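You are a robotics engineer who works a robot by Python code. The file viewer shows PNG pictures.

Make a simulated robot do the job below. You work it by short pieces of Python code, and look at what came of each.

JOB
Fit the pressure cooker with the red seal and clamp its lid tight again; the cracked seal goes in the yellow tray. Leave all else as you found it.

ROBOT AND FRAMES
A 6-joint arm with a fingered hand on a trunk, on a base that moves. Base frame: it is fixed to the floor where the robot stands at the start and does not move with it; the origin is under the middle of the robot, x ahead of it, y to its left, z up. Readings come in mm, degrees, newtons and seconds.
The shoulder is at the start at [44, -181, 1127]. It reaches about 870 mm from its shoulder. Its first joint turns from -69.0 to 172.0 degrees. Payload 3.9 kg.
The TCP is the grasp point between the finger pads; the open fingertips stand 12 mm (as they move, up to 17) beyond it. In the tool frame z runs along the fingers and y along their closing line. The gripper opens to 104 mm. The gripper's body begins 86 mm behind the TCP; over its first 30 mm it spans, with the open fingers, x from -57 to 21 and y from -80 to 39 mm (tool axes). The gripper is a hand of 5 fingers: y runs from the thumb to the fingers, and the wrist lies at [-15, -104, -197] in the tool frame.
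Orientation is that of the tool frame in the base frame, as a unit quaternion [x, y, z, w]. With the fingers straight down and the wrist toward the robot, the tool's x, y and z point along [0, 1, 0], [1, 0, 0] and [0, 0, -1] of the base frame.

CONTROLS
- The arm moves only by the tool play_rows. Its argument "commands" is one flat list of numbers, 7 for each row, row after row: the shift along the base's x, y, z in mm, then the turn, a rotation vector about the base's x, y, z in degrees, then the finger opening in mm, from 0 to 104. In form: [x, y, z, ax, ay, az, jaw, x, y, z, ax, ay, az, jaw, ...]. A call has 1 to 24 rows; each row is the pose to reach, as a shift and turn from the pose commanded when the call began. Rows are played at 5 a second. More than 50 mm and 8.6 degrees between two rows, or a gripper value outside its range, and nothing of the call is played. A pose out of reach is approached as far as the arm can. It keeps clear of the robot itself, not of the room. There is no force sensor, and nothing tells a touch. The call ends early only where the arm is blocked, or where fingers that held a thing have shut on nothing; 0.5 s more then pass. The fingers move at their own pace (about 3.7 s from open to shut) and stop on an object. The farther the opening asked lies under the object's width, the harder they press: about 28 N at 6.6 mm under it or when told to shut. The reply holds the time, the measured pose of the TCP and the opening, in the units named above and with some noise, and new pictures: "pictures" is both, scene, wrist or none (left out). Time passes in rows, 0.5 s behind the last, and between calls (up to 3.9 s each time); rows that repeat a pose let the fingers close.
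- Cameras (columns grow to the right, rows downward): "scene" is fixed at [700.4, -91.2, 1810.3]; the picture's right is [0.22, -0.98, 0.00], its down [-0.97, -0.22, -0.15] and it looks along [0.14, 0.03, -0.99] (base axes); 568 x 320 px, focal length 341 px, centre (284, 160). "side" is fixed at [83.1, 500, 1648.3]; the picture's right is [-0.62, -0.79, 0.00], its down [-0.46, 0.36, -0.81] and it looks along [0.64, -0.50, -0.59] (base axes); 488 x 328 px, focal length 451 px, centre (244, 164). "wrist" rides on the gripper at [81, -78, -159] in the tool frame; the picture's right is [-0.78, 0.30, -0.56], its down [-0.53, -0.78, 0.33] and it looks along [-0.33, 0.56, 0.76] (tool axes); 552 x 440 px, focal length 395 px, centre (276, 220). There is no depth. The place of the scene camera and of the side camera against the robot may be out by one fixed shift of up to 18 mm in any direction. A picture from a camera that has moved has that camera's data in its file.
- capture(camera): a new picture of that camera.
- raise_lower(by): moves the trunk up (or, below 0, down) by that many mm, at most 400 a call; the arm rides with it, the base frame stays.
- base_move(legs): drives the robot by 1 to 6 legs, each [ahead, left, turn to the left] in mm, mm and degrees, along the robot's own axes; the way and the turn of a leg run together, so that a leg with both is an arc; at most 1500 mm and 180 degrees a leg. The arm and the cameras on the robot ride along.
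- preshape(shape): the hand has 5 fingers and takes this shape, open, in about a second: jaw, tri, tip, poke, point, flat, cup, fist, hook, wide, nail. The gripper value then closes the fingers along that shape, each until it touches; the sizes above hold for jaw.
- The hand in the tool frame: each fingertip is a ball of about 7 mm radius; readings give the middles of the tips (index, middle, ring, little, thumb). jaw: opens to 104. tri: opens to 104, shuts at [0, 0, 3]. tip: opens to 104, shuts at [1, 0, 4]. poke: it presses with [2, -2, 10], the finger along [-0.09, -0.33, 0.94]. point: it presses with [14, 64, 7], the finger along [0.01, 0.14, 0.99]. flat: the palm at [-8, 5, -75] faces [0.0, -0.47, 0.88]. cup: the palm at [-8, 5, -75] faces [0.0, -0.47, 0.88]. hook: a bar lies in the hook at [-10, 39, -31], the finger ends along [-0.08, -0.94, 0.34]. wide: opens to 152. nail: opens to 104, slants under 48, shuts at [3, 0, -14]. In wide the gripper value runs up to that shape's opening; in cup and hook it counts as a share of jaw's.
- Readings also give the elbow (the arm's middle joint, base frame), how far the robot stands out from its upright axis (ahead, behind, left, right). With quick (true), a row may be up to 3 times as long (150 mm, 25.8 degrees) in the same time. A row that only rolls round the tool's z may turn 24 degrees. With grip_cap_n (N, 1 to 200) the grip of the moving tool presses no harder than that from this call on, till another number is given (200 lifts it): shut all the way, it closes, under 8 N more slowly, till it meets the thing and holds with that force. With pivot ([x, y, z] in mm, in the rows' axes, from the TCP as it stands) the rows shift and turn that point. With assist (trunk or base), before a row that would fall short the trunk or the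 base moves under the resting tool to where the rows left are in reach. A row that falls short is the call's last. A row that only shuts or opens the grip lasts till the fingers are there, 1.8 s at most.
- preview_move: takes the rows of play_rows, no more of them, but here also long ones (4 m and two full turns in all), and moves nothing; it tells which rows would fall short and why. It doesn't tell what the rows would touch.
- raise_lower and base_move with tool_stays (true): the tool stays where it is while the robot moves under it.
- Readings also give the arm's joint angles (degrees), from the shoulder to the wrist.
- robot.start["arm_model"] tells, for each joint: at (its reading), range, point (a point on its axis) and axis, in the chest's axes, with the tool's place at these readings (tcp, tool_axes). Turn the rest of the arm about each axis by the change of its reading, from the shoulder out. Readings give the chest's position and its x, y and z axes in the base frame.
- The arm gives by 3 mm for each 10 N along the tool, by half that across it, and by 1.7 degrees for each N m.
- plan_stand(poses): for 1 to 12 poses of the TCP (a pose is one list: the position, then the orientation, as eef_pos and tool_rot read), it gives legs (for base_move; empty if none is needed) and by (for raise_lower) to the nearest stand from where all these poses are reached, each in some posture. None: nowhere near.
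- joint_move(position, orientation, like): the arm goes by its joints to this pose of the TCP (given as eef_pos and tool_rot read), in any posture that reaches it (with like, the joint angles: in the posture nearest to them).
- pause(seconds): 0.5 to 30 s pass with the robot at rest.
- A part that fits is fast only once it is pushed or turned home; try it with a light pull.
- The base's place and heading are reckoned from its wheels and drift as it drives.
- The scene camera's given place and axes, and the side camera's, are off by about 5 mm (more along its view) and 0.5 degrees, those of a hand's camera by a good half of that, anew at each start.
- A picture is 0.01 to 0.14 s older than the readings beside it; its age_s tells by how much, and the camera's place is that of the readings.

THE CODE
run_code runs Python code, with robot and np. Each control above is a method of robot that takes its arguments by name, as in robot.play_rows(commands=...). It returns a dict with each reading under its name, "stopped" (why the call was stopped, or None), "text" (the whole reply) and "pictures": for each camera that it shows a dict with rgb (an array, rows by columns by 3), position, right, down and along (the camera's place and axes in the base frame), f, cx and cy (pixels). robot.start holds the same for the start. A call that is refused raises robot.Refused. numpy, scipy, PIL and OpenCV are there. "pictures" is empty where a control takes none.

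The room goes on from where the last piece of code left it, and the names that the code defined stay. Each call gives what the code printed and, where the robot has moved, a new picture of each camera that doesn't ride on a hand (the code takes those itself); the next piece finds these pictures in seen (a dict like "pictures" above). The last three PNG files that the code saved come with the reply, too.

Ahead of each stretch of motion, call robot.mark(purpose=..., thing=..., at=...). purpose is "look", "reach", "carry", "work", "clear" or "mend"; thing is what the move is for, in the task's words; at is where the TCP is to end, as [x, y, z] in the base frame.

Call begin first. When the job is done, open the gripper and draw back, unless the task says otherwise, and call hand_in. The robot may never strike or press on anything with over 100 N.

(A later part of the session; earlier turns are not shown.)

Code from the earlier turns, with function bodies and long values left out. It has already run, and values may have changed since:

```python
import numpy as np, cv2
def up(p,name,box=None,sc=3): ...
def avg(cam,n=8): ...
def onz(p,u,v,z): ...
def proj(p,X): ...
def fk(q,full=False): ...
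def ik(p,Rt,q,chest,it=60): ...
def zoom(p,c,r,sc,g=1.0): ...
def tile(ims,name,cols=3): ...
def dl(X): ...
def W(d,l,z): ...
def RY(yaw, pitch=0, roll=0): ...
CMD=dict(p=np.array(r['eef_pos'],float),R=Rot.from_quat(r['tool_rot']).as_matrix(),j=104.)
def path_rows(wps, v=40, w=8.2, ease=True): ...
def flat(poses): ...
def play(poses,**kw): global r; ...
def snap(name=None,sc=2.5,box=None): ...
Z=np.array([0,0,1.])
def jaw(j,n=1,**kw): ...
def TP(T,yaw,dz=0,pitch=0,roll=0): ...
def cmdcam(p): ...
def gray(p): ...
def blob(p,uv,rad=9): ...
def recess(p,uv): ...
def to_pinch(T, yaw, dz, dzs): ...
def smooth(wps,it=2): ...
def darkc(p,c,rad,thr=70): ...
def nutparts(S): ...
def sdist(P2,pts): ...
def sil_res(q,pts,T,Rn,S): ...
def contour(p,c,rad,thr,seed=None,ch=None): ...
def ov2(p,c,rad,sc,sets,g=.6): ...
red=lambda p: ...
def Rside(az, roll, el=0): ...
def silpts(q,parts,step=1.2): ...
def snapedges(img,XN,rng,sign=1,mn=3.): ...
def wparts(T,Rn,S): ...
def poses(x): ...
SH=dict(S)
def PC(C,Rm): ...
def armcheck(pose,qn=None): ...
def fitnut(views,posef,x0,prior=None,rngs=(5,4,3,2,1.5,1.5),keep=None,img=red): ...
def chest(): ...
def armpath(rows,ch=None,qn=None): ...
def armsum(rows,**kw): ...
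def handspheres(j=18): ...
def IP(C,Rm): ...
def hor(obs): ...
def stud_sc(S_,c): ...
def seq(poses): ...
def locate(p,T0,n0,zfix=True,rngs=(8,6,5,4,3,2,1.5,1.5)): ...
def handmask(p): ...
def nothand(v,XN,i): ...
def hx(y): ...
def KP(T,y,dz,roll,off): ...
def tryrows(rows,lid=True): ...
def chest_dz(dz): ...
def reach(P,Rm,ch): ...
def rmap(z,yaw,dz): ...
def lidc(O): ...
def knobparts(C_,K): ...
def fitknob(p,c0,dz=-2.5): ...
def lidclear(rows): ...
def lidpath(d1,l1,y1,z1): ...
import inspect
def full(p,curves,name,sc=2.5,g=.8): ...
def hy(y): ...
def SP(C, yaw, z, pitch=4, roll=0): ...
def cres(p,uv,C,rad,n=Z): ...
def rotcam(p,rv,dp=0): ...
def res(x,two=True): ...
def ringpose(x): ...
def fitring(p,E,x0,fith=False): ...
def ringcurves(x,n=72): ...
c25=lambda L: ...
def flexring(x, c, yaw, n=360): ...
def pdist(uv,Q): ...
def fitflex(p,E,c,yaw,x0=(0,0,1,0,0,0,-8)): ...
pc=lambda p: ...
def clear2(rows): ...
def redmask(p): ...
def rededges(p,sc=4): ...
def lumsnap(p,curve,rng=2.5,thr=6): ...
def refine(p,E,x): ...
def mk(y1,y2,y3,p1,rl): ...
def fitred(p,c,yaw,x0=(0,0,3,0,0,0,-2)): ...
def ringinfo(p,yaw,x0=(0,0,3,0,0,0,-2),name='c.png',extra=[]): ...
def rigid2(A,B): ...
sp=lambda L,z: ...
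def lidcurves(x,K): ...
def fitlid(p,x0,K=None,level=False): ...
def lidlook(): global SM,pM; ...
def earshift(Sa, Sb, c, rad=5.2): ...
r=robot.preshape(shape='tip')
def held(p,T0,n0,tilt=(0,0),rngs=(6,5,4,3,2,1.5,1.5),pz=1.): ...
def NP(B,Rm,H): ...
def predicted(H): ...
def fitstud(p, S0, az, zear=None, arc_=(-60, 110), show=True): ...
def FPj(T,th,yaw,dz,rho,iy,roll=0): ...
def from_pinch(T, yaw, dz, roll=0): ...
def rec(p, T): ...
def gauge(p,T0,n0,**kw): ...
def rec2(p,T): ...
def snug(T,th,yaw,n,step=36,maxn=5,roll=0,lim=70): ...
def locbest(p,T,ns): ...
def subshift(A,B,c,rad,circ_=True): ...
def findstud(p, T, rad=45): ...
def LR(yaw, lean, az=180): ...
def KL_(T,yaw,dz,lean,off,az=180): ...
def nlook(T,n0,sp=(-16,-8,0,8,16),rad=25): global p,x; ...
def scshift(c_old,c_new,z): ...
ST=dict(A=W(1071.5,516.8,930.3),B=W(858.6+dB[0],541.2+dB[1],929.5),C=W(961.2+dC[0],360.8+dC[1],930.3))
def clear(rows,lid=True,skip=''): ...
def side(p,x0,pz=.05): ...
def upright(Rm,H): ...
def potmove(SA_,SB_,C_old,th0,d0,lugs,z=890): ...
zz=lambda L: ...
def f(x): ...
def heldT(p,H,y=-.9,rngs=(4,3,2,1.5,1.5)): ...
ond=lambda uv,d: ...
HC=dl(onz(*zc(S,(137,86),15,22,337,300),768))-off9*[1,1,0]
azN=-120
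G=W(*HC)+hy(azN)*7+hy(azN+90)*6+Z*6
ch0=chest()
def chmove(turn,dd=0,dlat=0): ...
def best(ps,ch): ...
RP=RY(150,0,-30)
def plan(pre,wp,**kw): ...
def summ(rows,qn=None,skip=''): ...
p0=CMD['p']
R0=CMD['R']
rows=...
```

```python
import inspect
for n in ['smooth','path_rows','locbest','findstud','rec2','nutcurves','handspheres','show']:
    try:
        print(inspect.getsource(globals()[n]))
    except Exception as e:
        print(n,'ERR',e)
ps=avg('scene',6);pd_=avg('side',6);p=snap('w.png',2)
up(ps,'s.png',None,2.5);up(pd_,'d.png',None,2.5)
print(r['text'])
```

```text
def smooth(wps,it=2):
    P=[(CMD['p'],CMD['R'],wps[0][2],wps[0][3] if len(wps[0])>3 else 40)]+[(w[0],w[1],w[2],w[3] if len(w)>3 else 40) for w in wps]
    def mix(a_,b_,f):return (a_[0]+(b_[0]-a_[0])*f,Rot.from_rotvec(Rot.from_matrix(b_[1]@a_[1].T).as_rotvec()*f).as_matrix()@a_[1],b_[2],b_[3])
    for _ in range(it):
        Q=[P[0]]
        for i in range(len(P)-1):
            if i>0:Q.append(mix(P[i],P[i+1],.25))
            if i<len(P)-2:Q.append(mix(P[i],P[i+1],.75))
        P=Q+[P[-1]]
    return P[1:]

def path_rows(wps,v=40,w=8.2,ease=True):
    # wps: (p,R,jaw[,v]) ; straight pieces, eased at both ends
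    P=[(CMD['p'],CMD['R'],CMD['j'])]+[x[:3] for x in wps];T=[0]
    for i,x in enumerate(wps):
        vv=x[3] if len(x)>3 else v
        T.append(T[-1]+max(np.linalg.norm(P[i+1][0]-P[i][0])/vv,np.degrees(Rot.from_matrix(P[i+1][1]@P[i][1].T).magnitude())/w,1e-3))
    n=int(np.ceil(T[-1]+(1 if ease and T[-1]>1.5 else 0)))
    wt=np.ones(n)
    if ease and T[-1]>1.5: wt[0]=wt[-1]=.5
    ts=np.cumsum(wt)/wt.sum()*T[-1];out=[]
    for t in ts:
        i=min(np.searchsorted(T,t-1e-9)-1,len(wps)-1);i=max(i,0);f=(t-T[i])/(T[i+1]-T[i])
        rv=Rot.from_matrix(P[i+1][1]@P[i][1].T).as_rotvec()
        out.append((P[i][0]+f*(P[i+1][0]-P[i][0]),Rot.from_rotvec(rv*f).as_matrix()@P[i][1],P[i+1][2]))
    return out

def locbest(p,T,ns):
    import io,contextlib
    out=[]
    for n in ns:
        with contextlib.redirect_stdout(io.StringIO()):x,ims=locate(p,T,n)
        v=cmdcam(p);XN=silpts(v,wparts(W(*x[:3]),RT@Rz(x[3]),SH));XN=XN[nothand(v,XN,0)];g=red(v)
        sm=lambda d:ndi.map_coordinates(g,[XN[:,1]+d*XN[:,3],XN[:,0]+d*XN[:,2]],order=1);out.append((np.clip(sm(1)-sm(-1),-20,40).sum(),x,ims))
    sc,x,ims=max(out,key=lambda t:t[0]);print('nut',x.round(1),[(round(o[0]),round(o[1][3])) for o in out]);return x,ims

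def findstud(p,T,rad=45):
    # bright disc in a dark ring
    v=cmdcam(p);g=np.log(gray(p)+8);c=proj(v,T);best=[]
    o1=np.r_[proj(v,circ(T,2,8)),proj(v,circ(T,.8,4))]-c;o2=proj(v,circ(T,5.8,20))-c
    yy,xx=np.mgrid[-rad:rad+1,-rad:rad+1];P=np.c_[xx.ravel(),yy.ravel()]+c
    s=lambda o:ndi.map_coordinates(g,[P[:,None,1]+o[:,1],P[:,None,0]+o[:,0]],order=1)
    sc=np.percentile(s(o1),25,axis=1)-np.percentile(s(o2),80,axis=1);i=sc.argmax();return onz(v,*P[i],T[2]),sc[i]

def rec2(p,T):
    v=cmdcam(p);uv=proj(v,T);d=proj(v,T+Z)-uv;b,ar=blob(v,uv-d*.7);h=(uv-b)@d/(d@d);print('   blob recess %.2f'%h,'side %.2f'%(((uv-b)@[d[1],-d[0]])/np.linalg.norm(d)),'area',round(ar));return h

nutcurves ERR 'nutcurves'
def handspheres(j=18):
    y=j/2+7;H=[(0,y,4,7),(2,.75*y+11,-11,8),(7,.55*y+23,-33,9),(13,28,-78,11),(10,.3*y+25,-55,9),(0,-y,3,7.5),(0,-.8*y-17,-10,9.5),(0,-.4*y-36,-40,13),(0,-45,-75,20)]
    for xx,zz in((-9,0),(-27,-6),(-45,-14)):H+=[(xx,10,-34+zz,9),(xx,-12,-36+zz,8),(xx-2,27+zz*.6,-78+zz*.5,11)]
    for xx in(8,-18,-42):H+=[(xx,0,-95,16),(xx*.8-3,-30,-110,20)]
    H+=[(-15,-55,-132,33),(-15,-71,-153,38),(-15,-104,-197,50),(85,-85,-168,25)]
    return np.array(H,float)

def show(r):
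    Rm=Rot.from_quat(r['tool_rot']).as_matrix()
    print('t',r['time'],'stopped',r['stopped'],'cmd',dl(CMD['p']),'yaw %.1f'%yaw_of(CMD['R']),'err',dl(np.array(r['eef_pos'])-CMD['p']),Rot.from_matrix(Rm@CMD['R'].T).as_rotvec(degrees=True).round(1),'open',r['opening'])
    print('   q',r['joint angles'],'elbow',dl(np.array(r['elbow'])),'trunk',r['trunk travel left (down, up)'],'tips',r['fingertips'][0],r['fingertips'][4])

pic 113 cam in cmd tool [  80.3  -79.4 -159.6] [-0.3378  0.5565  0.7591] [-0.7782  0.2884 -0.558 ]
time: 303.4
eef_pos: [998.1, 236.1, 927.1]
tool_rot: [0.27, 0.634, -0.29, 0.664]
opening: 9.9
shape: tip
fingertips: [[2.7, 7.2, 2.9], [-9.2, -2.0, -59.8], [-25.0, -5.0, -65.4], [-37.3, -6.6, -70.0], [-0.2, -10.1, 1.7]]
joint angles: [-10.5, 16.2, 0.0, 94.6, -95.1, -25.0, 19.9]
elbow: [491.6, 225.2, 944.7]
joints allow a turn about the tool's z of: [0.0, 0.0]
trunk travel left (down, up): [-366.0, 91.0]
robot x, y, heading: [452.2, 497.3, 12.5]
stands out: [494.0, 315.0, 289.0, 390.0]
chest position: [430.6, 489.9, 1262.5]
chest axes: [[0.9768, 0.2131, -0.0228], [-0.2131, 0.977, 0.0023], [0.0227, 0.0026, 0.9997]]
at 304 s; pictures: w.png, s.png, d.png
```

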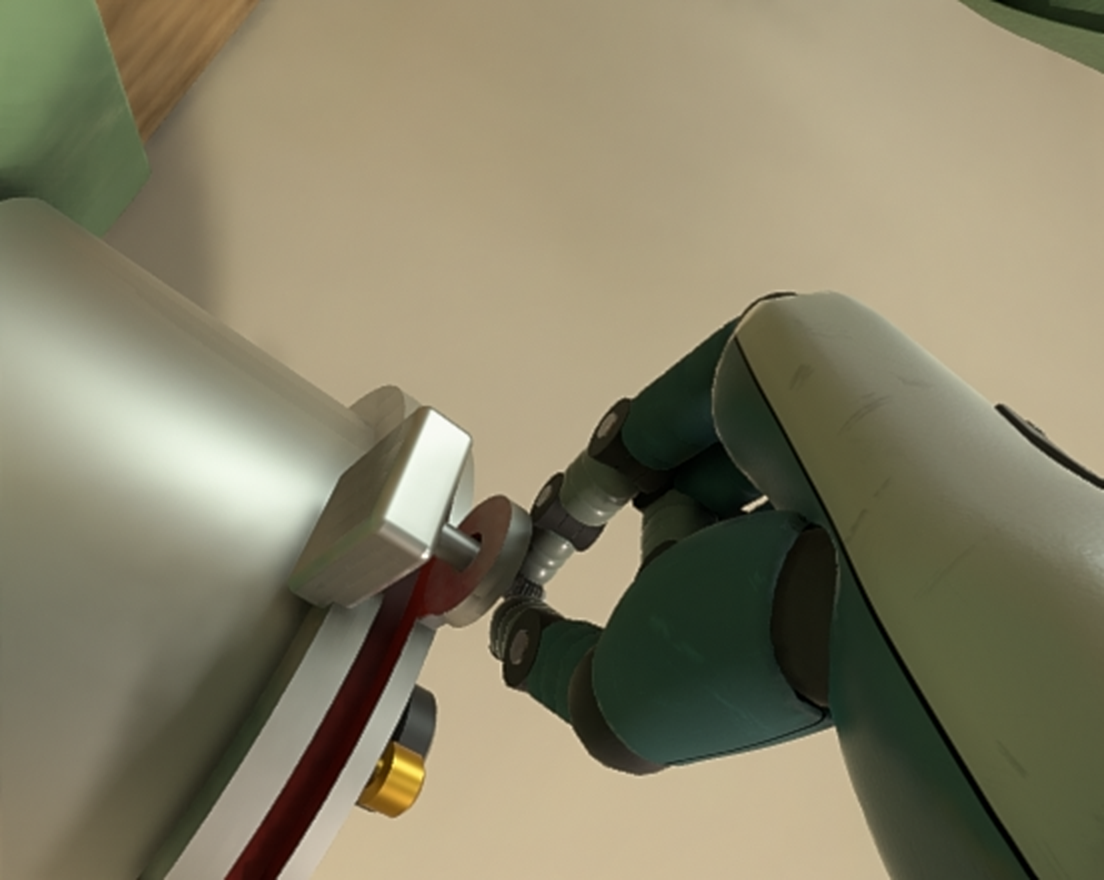

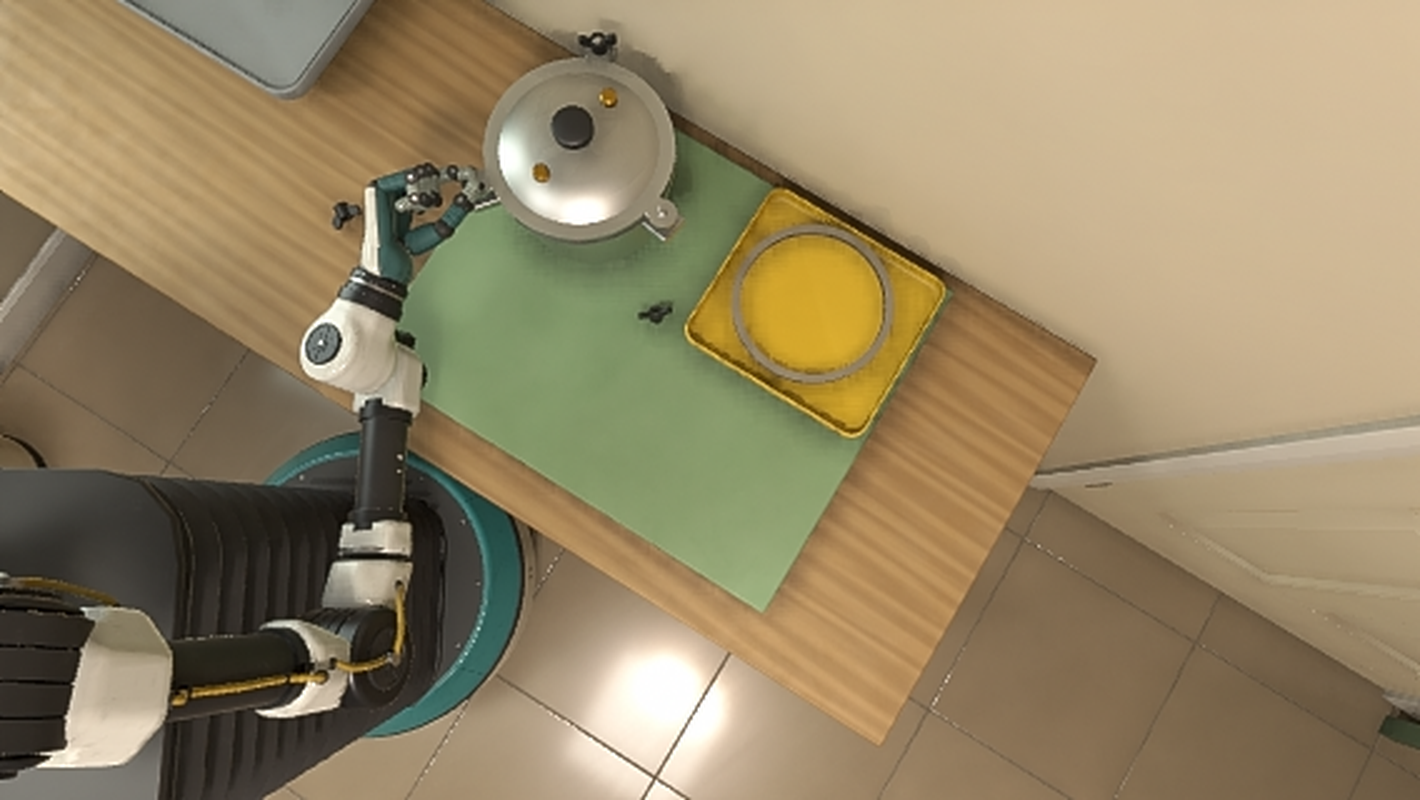

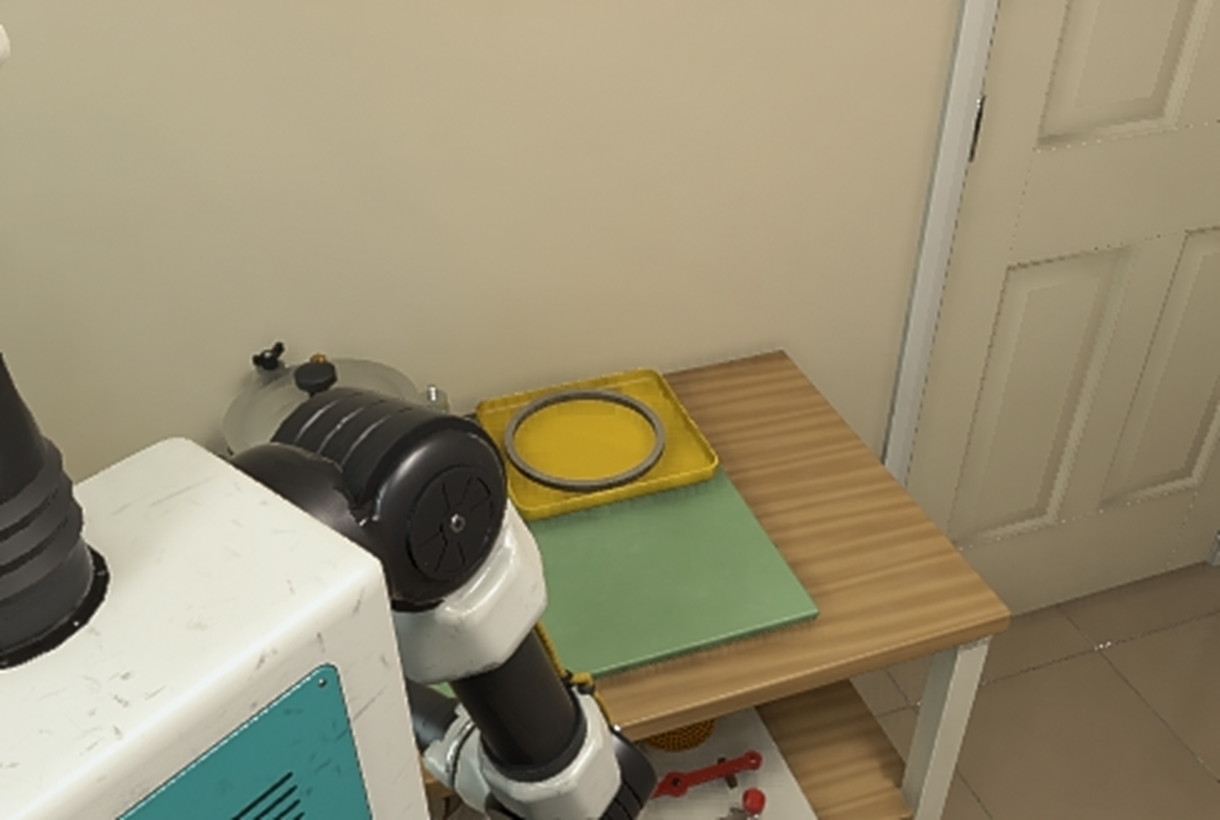

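```python
print(SH)
print('G',dl(G),'HC',dl(HC) if 'HC' in globals() else None,'azN',azN)
print(dl(RP[:,0]),dl(RP[:,1]*100),dl(RP[:,2]*100),dl(RP[:,0]*100))
print(dl(p0),dl(CMD['p']))
uv=proj(ps,HC);print(uv)
zoom(ps,(138,86),14,30,.7).save('a.png')
```

```text
{'rt': np.float64(8.649880465460695), 'rb': np.float64(9.568704520066396), 'h': np.float64(18.772673116044988), 't': np.float64(2.3351542514509056), 'R': np.float64(21.12488271485435), 'zl': np.float64(-6.2900228899404835), 'z0': np.float64(-12.382204404046734), 'zt': np.float64(6.0634026011624265), 'rc': np.float64(4.122562738035752), 'zi': np.float64(0.992873513474702)}
G [778.7 726.3 774. ] HC [495.2 948.3 768. ] azN -120
[-0.4 -0.8 -0.5] [-86.6  50.    0. ] [ 25.   43.3 -86.6] [-43.3 -75.  -50. ]
[865.8 547.4 926.7] [865.8 547.4 926.7]
[ 31.68236339 127.96403262]
at 304 s; pictures: a.png
```

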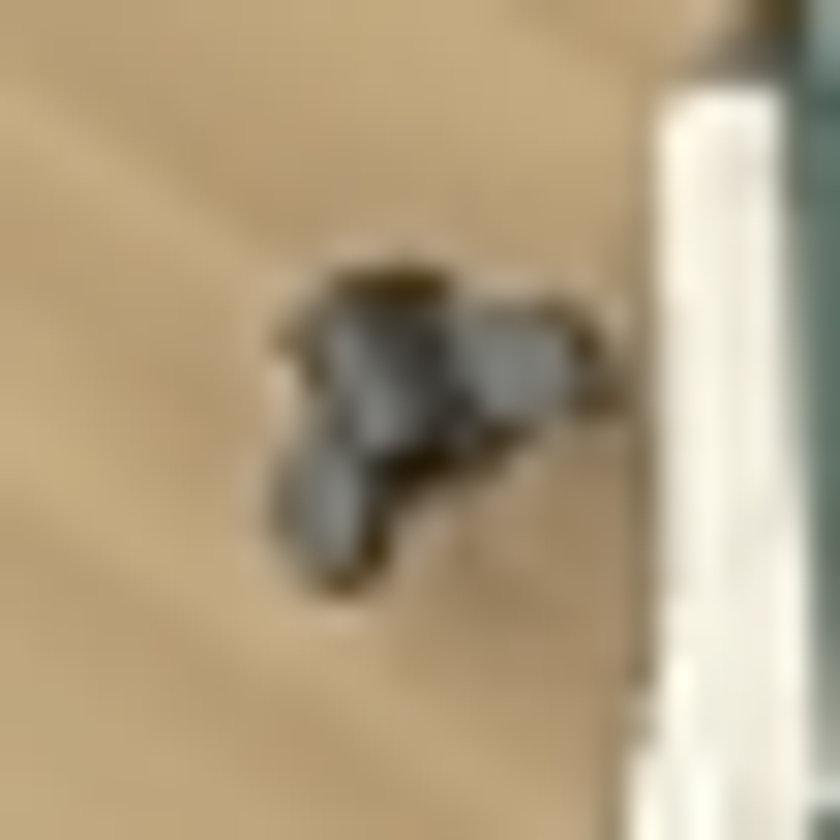

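```python
rows=plan([(p0,R0,40)],[(p0+W(-8,5,28),R0,40,16),(W(840,600,985),RY(72,0,-62),40),(W(800,690,950),RY(115,0,-34),40),(*PC(G+W(-3,-5,95),RP),40,28),(*PC(G+Z*36,RP),40,18)],w=8.2)
summ(rows,skip='B')
robot.mark(purpose='mend',thing='fallen wing nut',at=G.tolist())
play(rows,grip_cap_n=200)
p=snap('w.png',2)
```

```text
21 err 0.0 [ -11.    3.    0.   86.  -95. -102. -118.] [ 22.  22.   0. 129.  64. -24.  21.] [ 3.  7.  0. 10. 33. 11. 36.] {'pot': (12, 5), 'dome': (31, 5), 'stud': (168, 0), 'lug': (10, 5), 'wall': (230, 0), 'floor': (37, 27)} every row is in reach
fingertips at the last pose, as now bent (base f
t 310.6 stopped None cmd [777.8 725.4 812.8] yaw 150.0 err [ 0.2 -1.2 -0.9] [ 0.4  0.2 -0.3] open 39.2
   q [21.5, 12.7, 0.0, 87.7, 59.6, -99.0, -117.6] elbow [532.5 481.3 971.9] trunk [-366.0, 91.0] tips [0.1, 26.6, 3.9] [0.6, -27.2, 2.9]
pic 114 cam in cmd tool [  81.4  -78.8 -157.7] [-0.3398  0.5552  0.7592] [-0.777   0.2893 -0.5592]
at 311 s; pictures: scene, side, w.png
```

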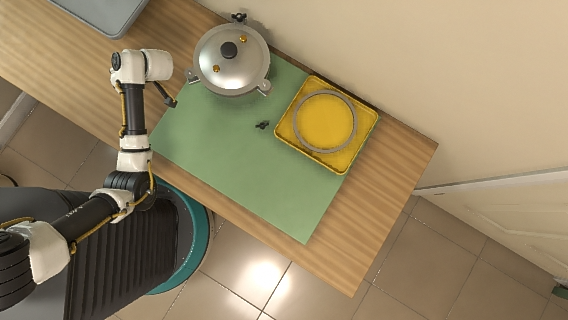

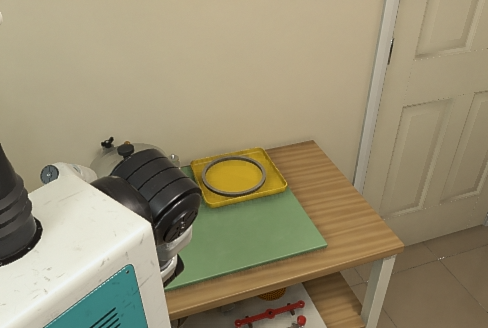

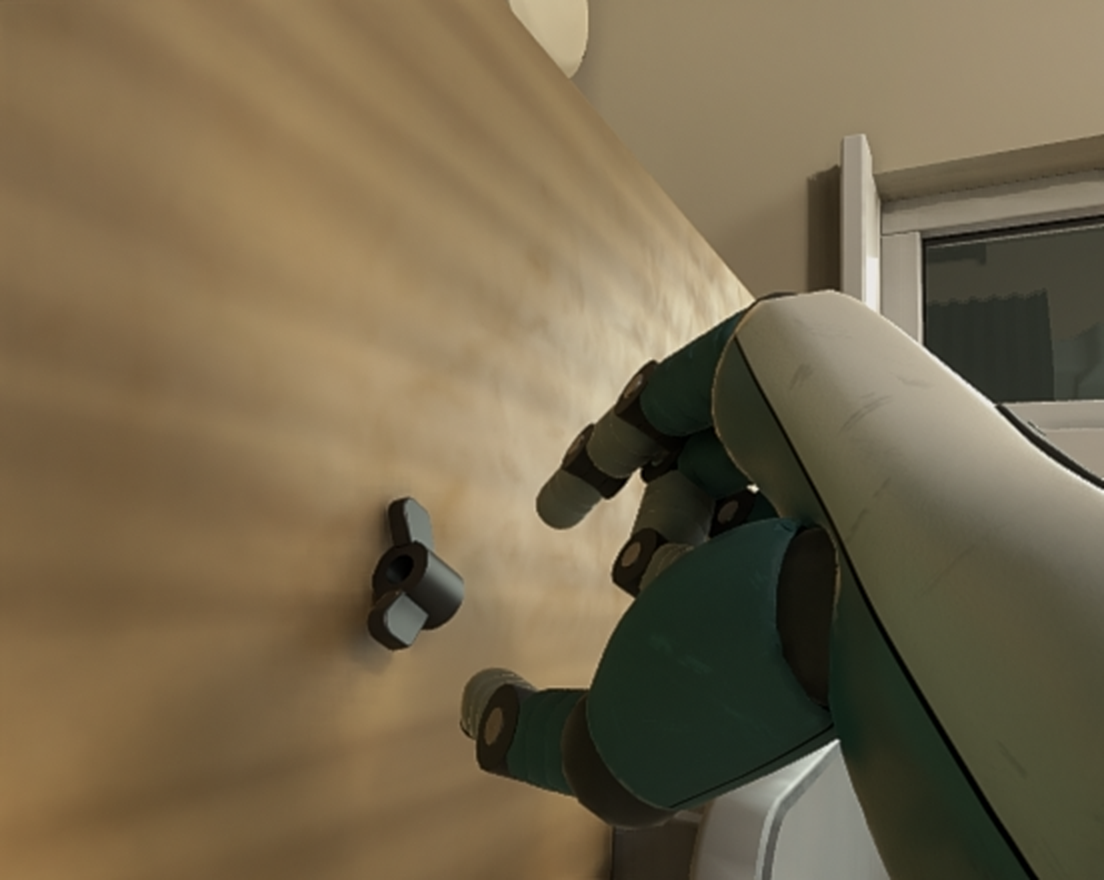

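```python
v=cmdcam(p);T0=dl(onz(v,200,284,767.5));print(T0)
res=[]
for ro in(70,90,110):
    x,ims=side(p,[*T0,-120,ro,0],pz=.5);res.append((x,ims[0]))
    Rn=Rside(*x[3:]);print('wing +x dir',dl(Rn[:,0]*100))
tile([a[1] for a in res]+[zoom(p,(208,288),55,6,.6)],'a.png',2)
```

```text
[775.6 727.5 767.5]
fit [775.4, 727.2, 767.3, -117.2, 69.9, -1.6] n [84] med 0.12
wing +x dir [ 83.9 -42.2 -34.3]
fit [775.2, 727.2, 766.6, -118.0, 79.2, -6.4] n [76] med 0.14
wing +x dir [ 87.7 -44.3 -18.6]
fit [775.5, 727.6, 767.3, -117.0, 120.4, 0.1] n [82] med 0.12
wing +x dir [ 76.8 -39.1  50.7]
at 311 s; pictures: a.png
```

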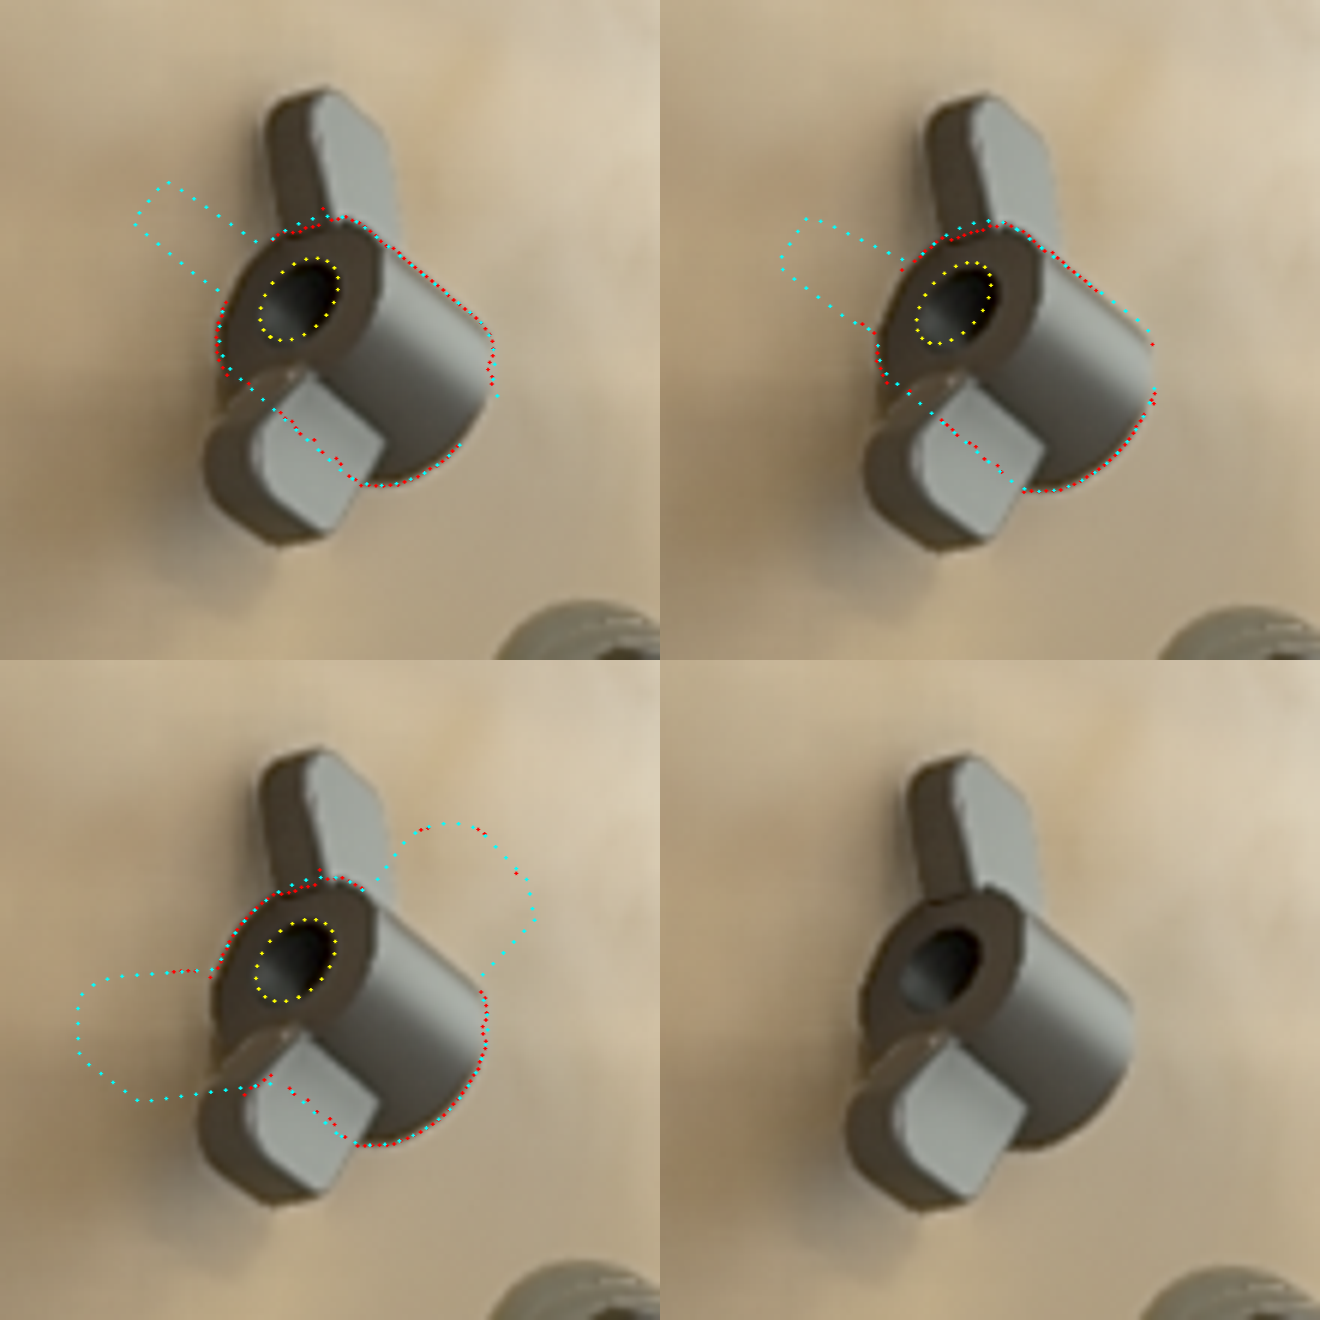

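```python
res=[]
for ro in(-20,0,20):
    x,ims=side(p,[775.4,727.2,767.3,-117,ro,0],pz=.5);res.append((x,ims[0]))
    Rn=Rside(*x[3:]);print('wing +y dir',dl(Rn[:,1]*100),'lowest',[P[:,2].min().round(1) for P in wparts(W(*x[:3]),Rn,SH)])
tile([a[1] for a in res]+[zoom(p,(208,288),55,6,.6)],'a.png',2)
print('by reported',dl(onz(p,*proj(v,W(*x[:3])),x[2])))
```

```text
fit [775.8, 728.1, 765.5, -116.7, -19.6, -6.4] n [112] med 0.11
wing +y dir [ 85.8 -39.  -33.4] lowest [np.float64(756.9), np.float64(756.0), np.float64(765.9)]
fit [775.1, 727.5, 767.7, -118.6, -0.9, 0.9] n [120] med 0.26
wing +y dir [ 87.7 -47.9  -1.5] lowest [np.float64(757.8), np.float64(764.9), np.float64(765.3)]
fit [775.7, 727.0, 767.3, -115.9, 15.6, -1.7] n [172] med 0.12
wing +y dir [ 86.3 -42.7  26.8] lowest [np.float64(758.3), np.float64(767.2), np.float64(759.3)]
by reported [777.  725.8 767.3]
at 311 s; pictures: a.png
```

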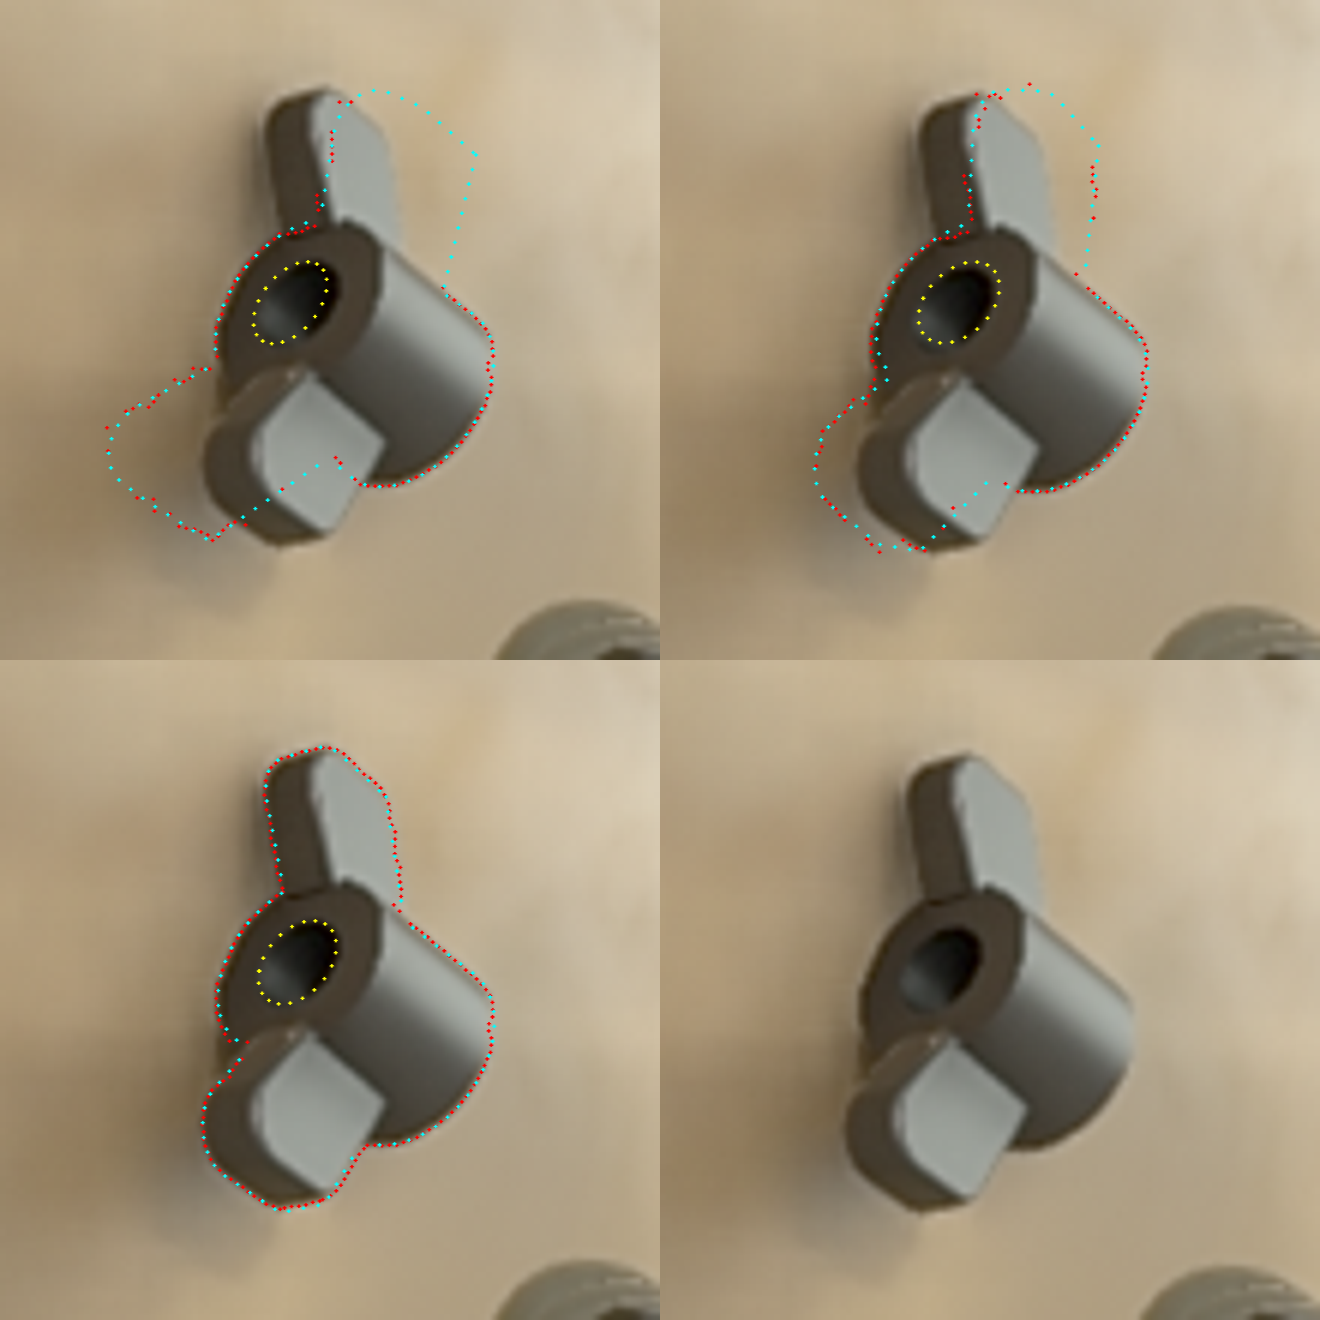

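```python
x=res[2][0];xB=x.copy();Tn=W(*x[:3]);Rn=Rside(*x[3:]);pA=p
G=Tn-hy(x[3])*3.7+hy(x[3]+90)*6.0;G[2]=773.6;RP=RY(150,-1.5,-30);print(dl(G))
rows=path_rows([(*PC(G,RP),40,14)]);summ(rows)
for ro in(44,48,52,56):
    for yw in(15,25):
        rr=[(*PC(W(790,715,774.5),RY(yw,0,ro)),30)];print(yw,ro,clear(rr),best(rr,chest()))
play(rows);p=snap()
x,ims=side(p,xB,pz=.5)
x2,ims2=fitnut([cmdcam(pA),cmdcam(p)],lambda x,i:(W(*x[:3]),Rside(*x[3:])),xB,prior=[.02,.02,.02,.05,.3,.3],keep=nothand)
tile([ims[0],zoom(p,(255,295),82,4,.6)],'a.png',2)
for xx in(x,x2):
    Tn=W(*xx[:3]);Rn=Rside(*xx[3:]);print([(Rn.T@(CMD['p']+CMD['R']@np.array(r['fingertips'][k])-Tn)).round(1) for k in(0,4)])
```

```text
[782.7 727.7 773.6]
4 err 0.0 [  22.   11.    0.   80.   55.  -99. -124.] [  22.   12.    0.   86.   59.  -95. -119.] [0. 1. 0. 2. 1. 1. 2.] {'pot': (45, 26), 'dome': (66, 26), 'stud': (24, 26), 'lug': (22, 26), 'wall': (244, 26), 'floor': (6, 0)} every row is in reach
fingertips at the last pose, as now bent (base f
15 44 {'pot': (88, 26), 'dome': (114, 26), 'stud': (80, 25), 'lug': (62, 25), 'wall': (275, 14), 'floor': (8, 0)} e0 [2, 12, 0, 95, 41, -47, 22]
25 44 {'pot': (56, 26), 'dome': (82, 26), 'stud': (56, 26), 'lug': (38, 25), 'wall': (261, 17), 'floor': (8, 0)} e0 [6, 16, 0, 91, 53, -53, 10]
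15 48 {'pot': (83, 26), 'dome': (109, 26), 'stud': (77, 25), 'lug': (58, 25), 'wall': (274, 14), 'floor': (7, 15)} e0 [1, 13, 0, 94, 47, -44, 20]
25 48 {'pot': (50, 26), 'dome': (76, 26), 'stud': (52, 25), 'lug': (33, 25), 'wall': (260, 17), 'floor': (7, 15)} e0 [6, 17, 0, 89, 60, -51, 8]
15 52 {'pot': (79, 26), 'dome': (106, 26), 'stud': (75, 25), 'lug': (56, 25), 'wall': (273, 14), 'floor': (2, 15)} e0 [1, 15, 0, 92, 55, -42, 18]
25 52 {'pot': (45, 26), 'dome': (72, 26), 'stud': (50, 25), 'lug': (30, 25), 'wall': (259, 17), 'floor': (2, 15)} e0 [6, 18, 0, 86, 67, -50, 6]
15 56 {'pot': (76, 26), 'dome': (104, 26), 'stud': (75, 25), 'lug': (56, 25), 'wall': (273, 11), 'floor': (-2, 15)} e0 [1, 17, 0, 90, 63, -40, 14]
25 56 {'pot': (41, 26), 'dome': (69, 26), 'stud': (49, 25), 'lug': (30, 25), 'wall': (259, 17), 'floor': (-2, 15)} e0 [7, 20, 0, 83, 74, -49, 2]
t 311.9 stopped None cmd [781.7 726.7 776.4] yaw 150.0 err [0.3 0.4 0.6] [ 0.6  0.5 -0.2] open 39.0
   q [22.1, 10.9, 0.0, 80.7, 55.9, -95.5, -123.6] elbow [529.2 494.  966.1] trunk [-366.0, 91.0] tips [0.1, 26.6, 3.9] [0.6, -27.2, 2.9]
pic 115 cam in cmd tool [  82.5  -78.4 -157.4] [-0.3375  0.5582  0.758 ] [-0.78    0.2849 -0.5571]
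fit [775.8, 726.4, 767.2, -115.7, 16.2, -2.1] n [180] med 0.13
fit [775.8, 727.9, 766.3, -115.4, 15.7, -2.3] n [169, 179] med 0.28
[array([-10.5, -19. ,  -6.9]), array([ 2.3, 33.1, -2. ])]
[array([-11.1, -18.2,  -5.7]), array([ 1.3, 34. , -0.6])]
at 312 s; pictures: scene, side, a.png
```

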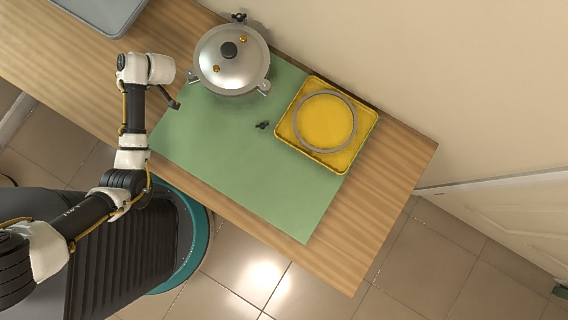

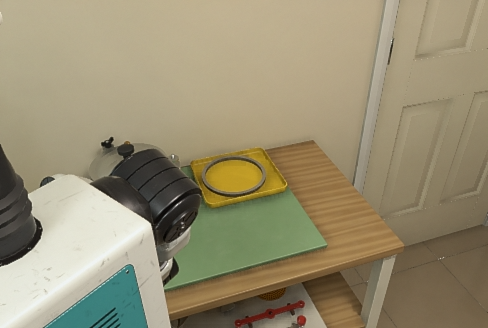

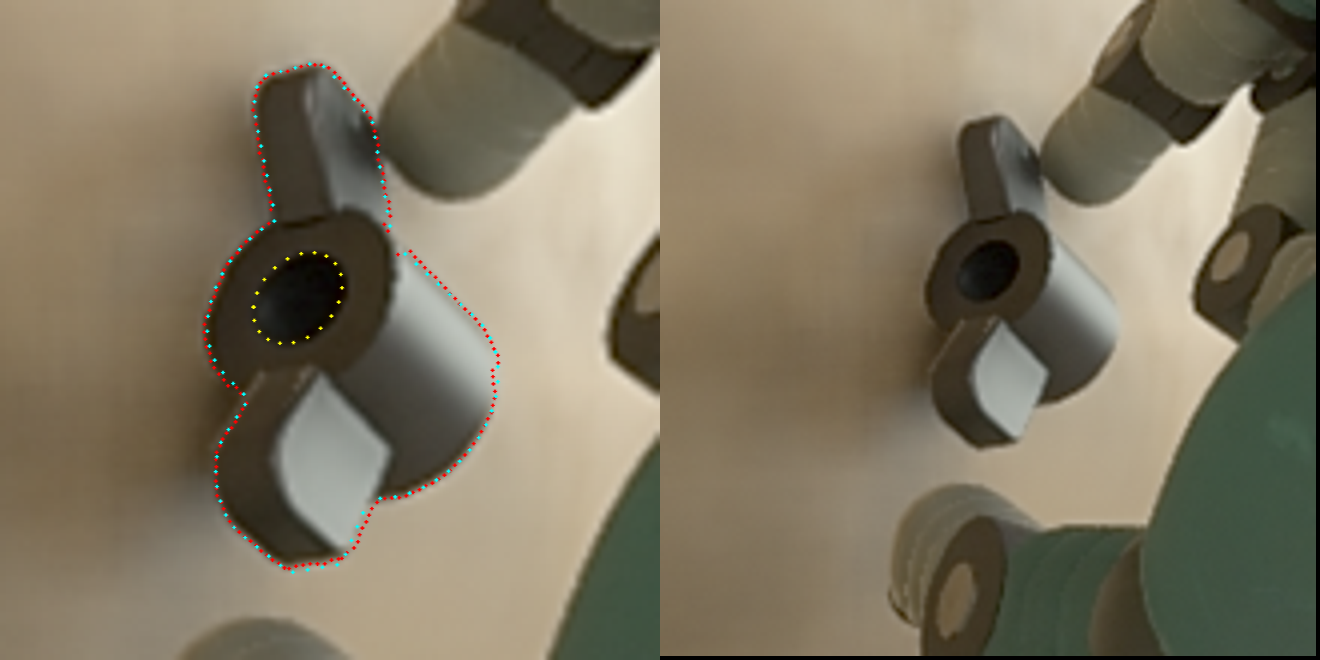

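```python
xB=x.copy()
jaw(0,4,grip_cap_n=6);p=snap()
x,ims=side(p,xB,pz=.5)
tile([ims[0],zoom(p,(255,295),82,4,.6)],'a.png',2)
Tn=W(*x[:3]);Rn=Rside(*x[3:]);print([(Rn.T@(CMD['p']+CMD['R']@np.array(r['fingertips'][k])-Tn)).round(1) for k in(0,4)])
```

```text
t 314.7 stopped None cmd [781.7 726.7 776.4] yaw 150.0 err [0.  0.3 1.3] [ 0.7  0.4 -0.2] open 18.2
   q [22.1, 11.0, 0.0, 80.9, 56.2, -95.5, -123.4] elbow [530.4 489.5 969. ] trunk [-366.0, 91.0] tips [0.6, 10.1, 5.0] [-0.9, -27.8, 2.5]
pic 116 cam in cmd tool [  81.1  -80.5 -159.1] [-0.3412  0.559   0.7558] [-0.7776  0.2837 -0.5611]
fit [779.3, 730.8, 763.1, -100.8, 5.6, 2.6] n [90] med 0.36
[array([-9. , -4.8, -1.2]), array([-8.8, 31.1, 11.4])]
at 315 s; pictures: scene, side, a.png
```

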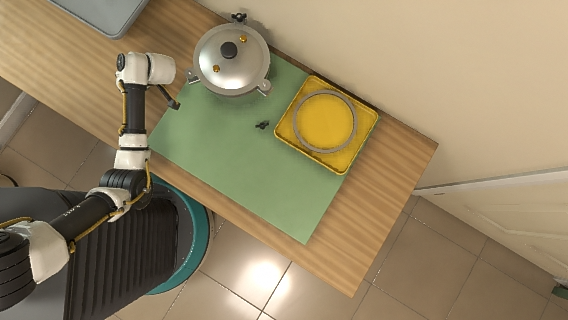

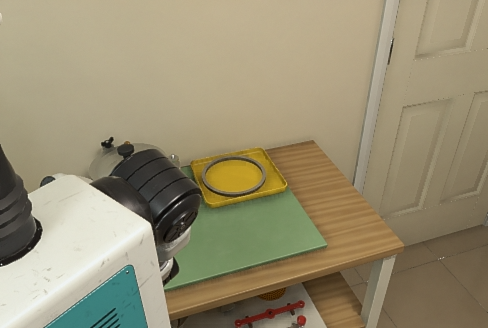

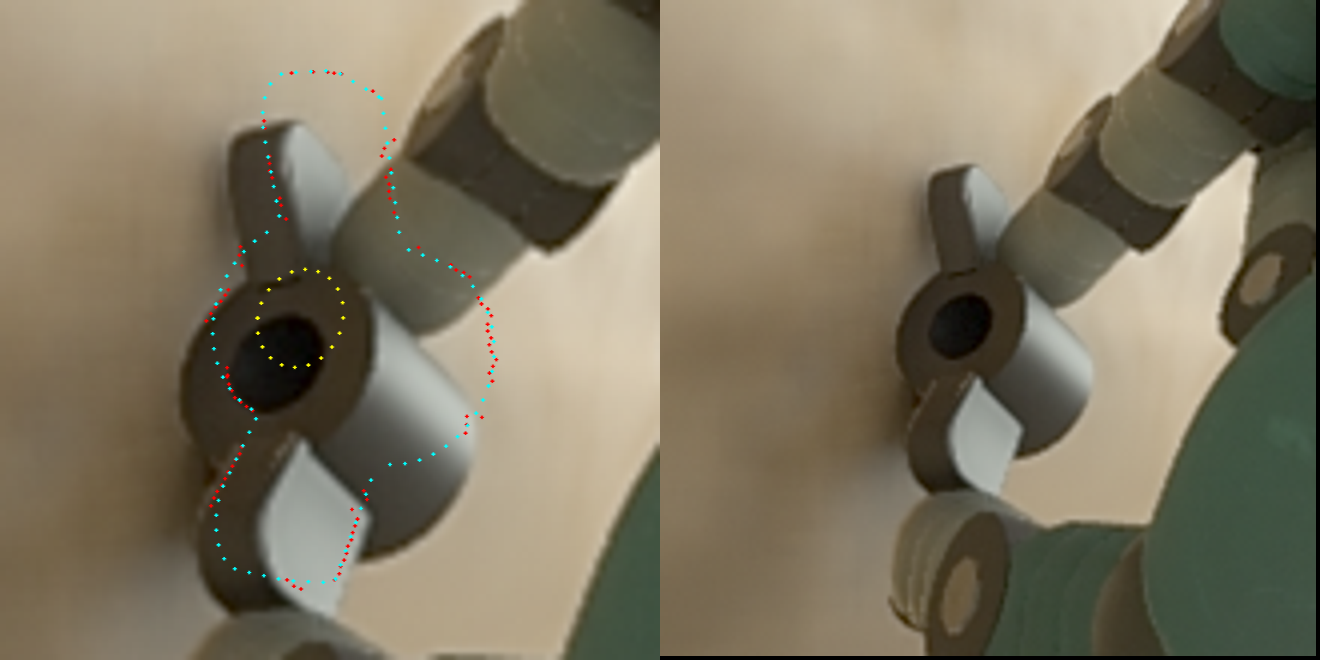

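```python
x0=xB.copy();x0[:3]=dl(W(*xB[:3])+hy(-28)*9)
x,ims=side(p,x0,pz=.5)
tile([ims[0],zoom(p,(255,305),82,4,.6)],'a.png',2)
Tn=W(*x[:3]);Rn=Rside(*x[3:]);print([(Rn.T@(CMD['p']+CMD['R']@np.array(r['fingertips'][k])-Tn)).round(1) for k in(0,4)])
H=(CMD['R'].T@(Tn-CMD['p']),CMD['R'].T@Rn);print(H[0].round(1),H[1].round(2))
for yw,pt,ro in((15,0,48),(15,0,50),(15,5,50),(15,-5,50)):
    Rm=RY(yw,pt,ro);ax=Rm@H[1][:,2];tl=np.degrees(np.arccos(ax[2]));B=W(790,715,758.3+9.6*np.sin(np.radians(tl)));rr=[(*NP(B,Rm,H),30)];print(yw,pt,ro,'tilt',tl.round(1),dl(ax*100),dl(rr[0][0]),clear(rr),best(rr,chest()))
```

```text
fit [782.7, 721.9, 766.9, -115.2, 18.1, 0.1] n [168] med 0.28
[array([ -8.4, -10.6,  -6.8]), array([-0.4, 26.4, -3.7])]
[ 8.1 -3.   6.5] [[ 0.46 -0.21  0.86]
 [-0.28 -0.96 -0.08]
 [ 0.84 -0.21 -0.5 ]]
15 0 48 tilt 12.9 [-13.4  17.8  97.5] [793.  709.3 777.1] {'pot': (80, 26), 'dome': (106, 26), 'stud': (74, 25), 'lug': (55, 25), 'wall': (272, 14), 'floor': (8, 15)} e0 [2, 14, 0, 93, 48, -44, 20]
15 0 50 tilt 11.1 [-12.5  14.5  98.1] [793.2 708.7 776.6] {'pot': (78, 26), 'dome': (104, 26), 'stud': (73, 25), 'lug': (54, 25), 'wall': (271, 14), 'floor': (5, 15)} e0 [1, 15, 0, 93, 52, -43, 19]
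15 5 50 tilt 14.0 [-20.8  12.3  97. ] [791.8 708.3 777.1] {'pot': (88, 26), 'dome': (115, 26), 'stud': (82, 25), 'lug': (62, 25), 'wall': (275, 17), 'floor': (6, 15)} e0 [0, 15, 0, 93, 54, -38, 14]
15 -5 50 tilt 9.9 [-4.2 16.7 98.5] [794.6 709.1 776.2] {'pot': (68, 26), 'dome': (94, 26), 'stud': (64, 25), 'lug': (45, 25), 'wall': (267, 11), 'floor': (4, 15)} e0 [3, 15, 0, 92, 50, -48, 24]
at 315 s; pictures: a.png
```

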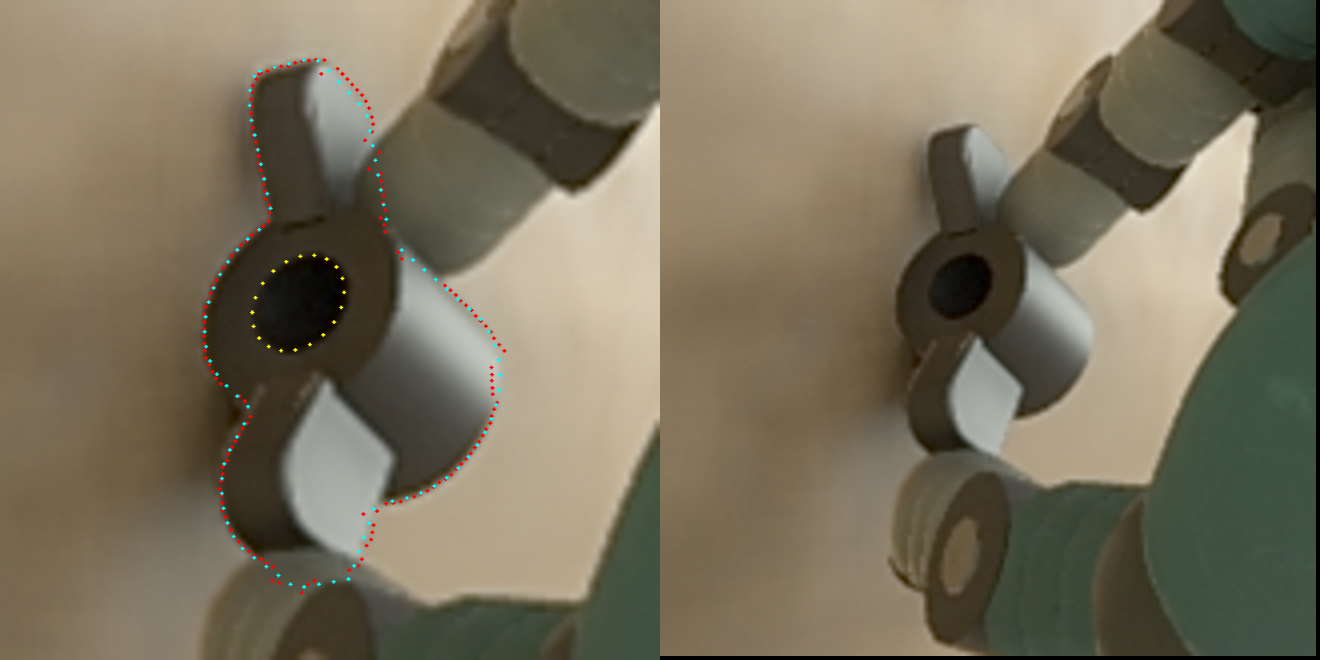

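```python
RE=RY(15,-3,48);ax=RE@H[1][:,2];tl=np.arccos(ax[2]);BE=W(785,720,758.3+9.6*np.sin(tl));print(np.degrees(tl))
p0,R0=CMD['p'].copy(),CMD['R'].copy()
rows=plan([],[(p0+Z*12,R0,0,8),(W(772,738,792),RY(100,0,-8),0),(W(775,730,792),RY(45,0,20),0),(*NP(BE+Z*9,RE,H),0)],w=8.2)
summ(rows)
print([round(min(P[:,2].min() for P in wparts(a+b@H[0],b@H[1],SH))-758.3,1) for a,b,_ in rows])
print([v[0].round().astype(int).tolist() for v in armpath(rows)][::3])
```

```text
12.08649186446735
21 err 0.0 [   2.    5.    0.   81.   35.  -96. -124.] [ 22.  13.   0.  96.  56. -49.  25.] [2. 1. 0. 3. 3. 5. 9.] {'pot': (47, 26), 'dome': (67, 26), 'stud': (25, 26), 'lug': (25, 26), 'wall': (244, 26), 'floor': (11, 0)} every row is in reach
fingertips at the last pose, as now bent (base f
[np.float64(2.9), np.float64(8.9), np.float64(10.0), np.float64(10.3), np.float64(10.2), np.float64(10.0), np.float64(9.9), np.float64(9.7), np.float64(9.6), np.float64(9.4), np.float64(9.3), np.float64(9.2), np.float64(9.2), np.float64(9.1), np.float64(9.0), np.float64(9.0), np.float64(8.8), np.float64(8.7), np.float64(8.7), np.float64(8.9), np.float64(9.0)]
[[22, 11, 0, 81, 56, -96, -124], [19, 9, 0, 88, 50, -91, -100], [18, 6, 0, 91, 41, -87, -76], [16, 5, 0, 92, 36, -82, -51], [14, 6, 0, 94, 35, -76, -27], [10, 8, 0, 95, 36, -69, -4], [5, 12, 0, 96, 43, -56, 16]]
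at 315 s; pictures: scene, side
```

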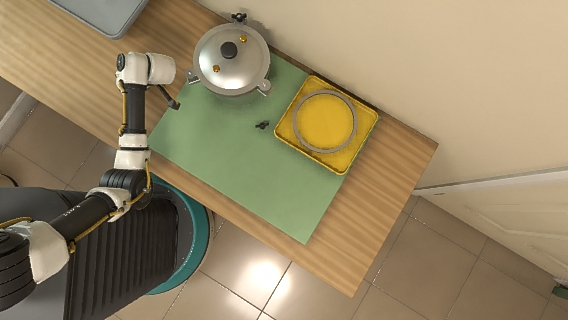

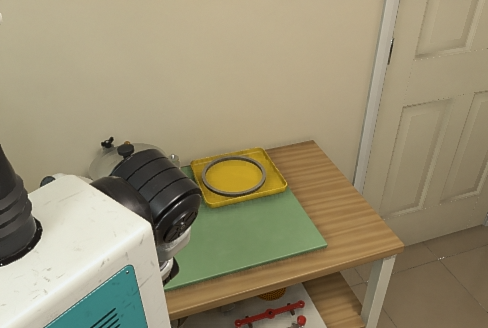

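```python
robot.mark(purpose='mend',thing='fallen wing nut',at=rows[-1][0].tolist())
play(rows);p=snap('w.png',2)
x,ims,H2=held(p,*predicted(H));tile([ims[0],zoom(p,(255,305),82,4,.6)],'a.png',2);print(predicted(H)[1:],dl(predicted(H)[0]))
```

```text
t 319.4 stopped None cmd [788.9 714.5 785.9] yaw 15.0 err [1.8 0.2 0.4] [ 0.2 -0.  -0.3] open 18.7
   q [1.8, 13.1, 0.0, 96.2, 44.1, -48.7, 25.8] elbow [444.  422.1 940.7] trunk [-366.0, 91.0] tips [1.3, 11.7, 4.6] [0.1, -28.3, 2.7]
pic 117 cam in cmd tool [  80.9  -78.8 -158.4] [-0.3346  0.5564  0.7606] [-0.7786  0.2915 -0.5556]
fit [783.8, 724.1, 788.6, 123.3, -8.5, -3.0] n [182] med 0.11
   base [784.7 721.3 770.1] in tool: top [ 9.1 -2.6  6.1] base [-6.6 -1.4 16.3]
(np.float64(122.38389152882473), array([-11.04895338,  -4.89937902])) [783.4 723.6 787.7]
at 319 s; pictures: scene, side, w.png, a.png
```

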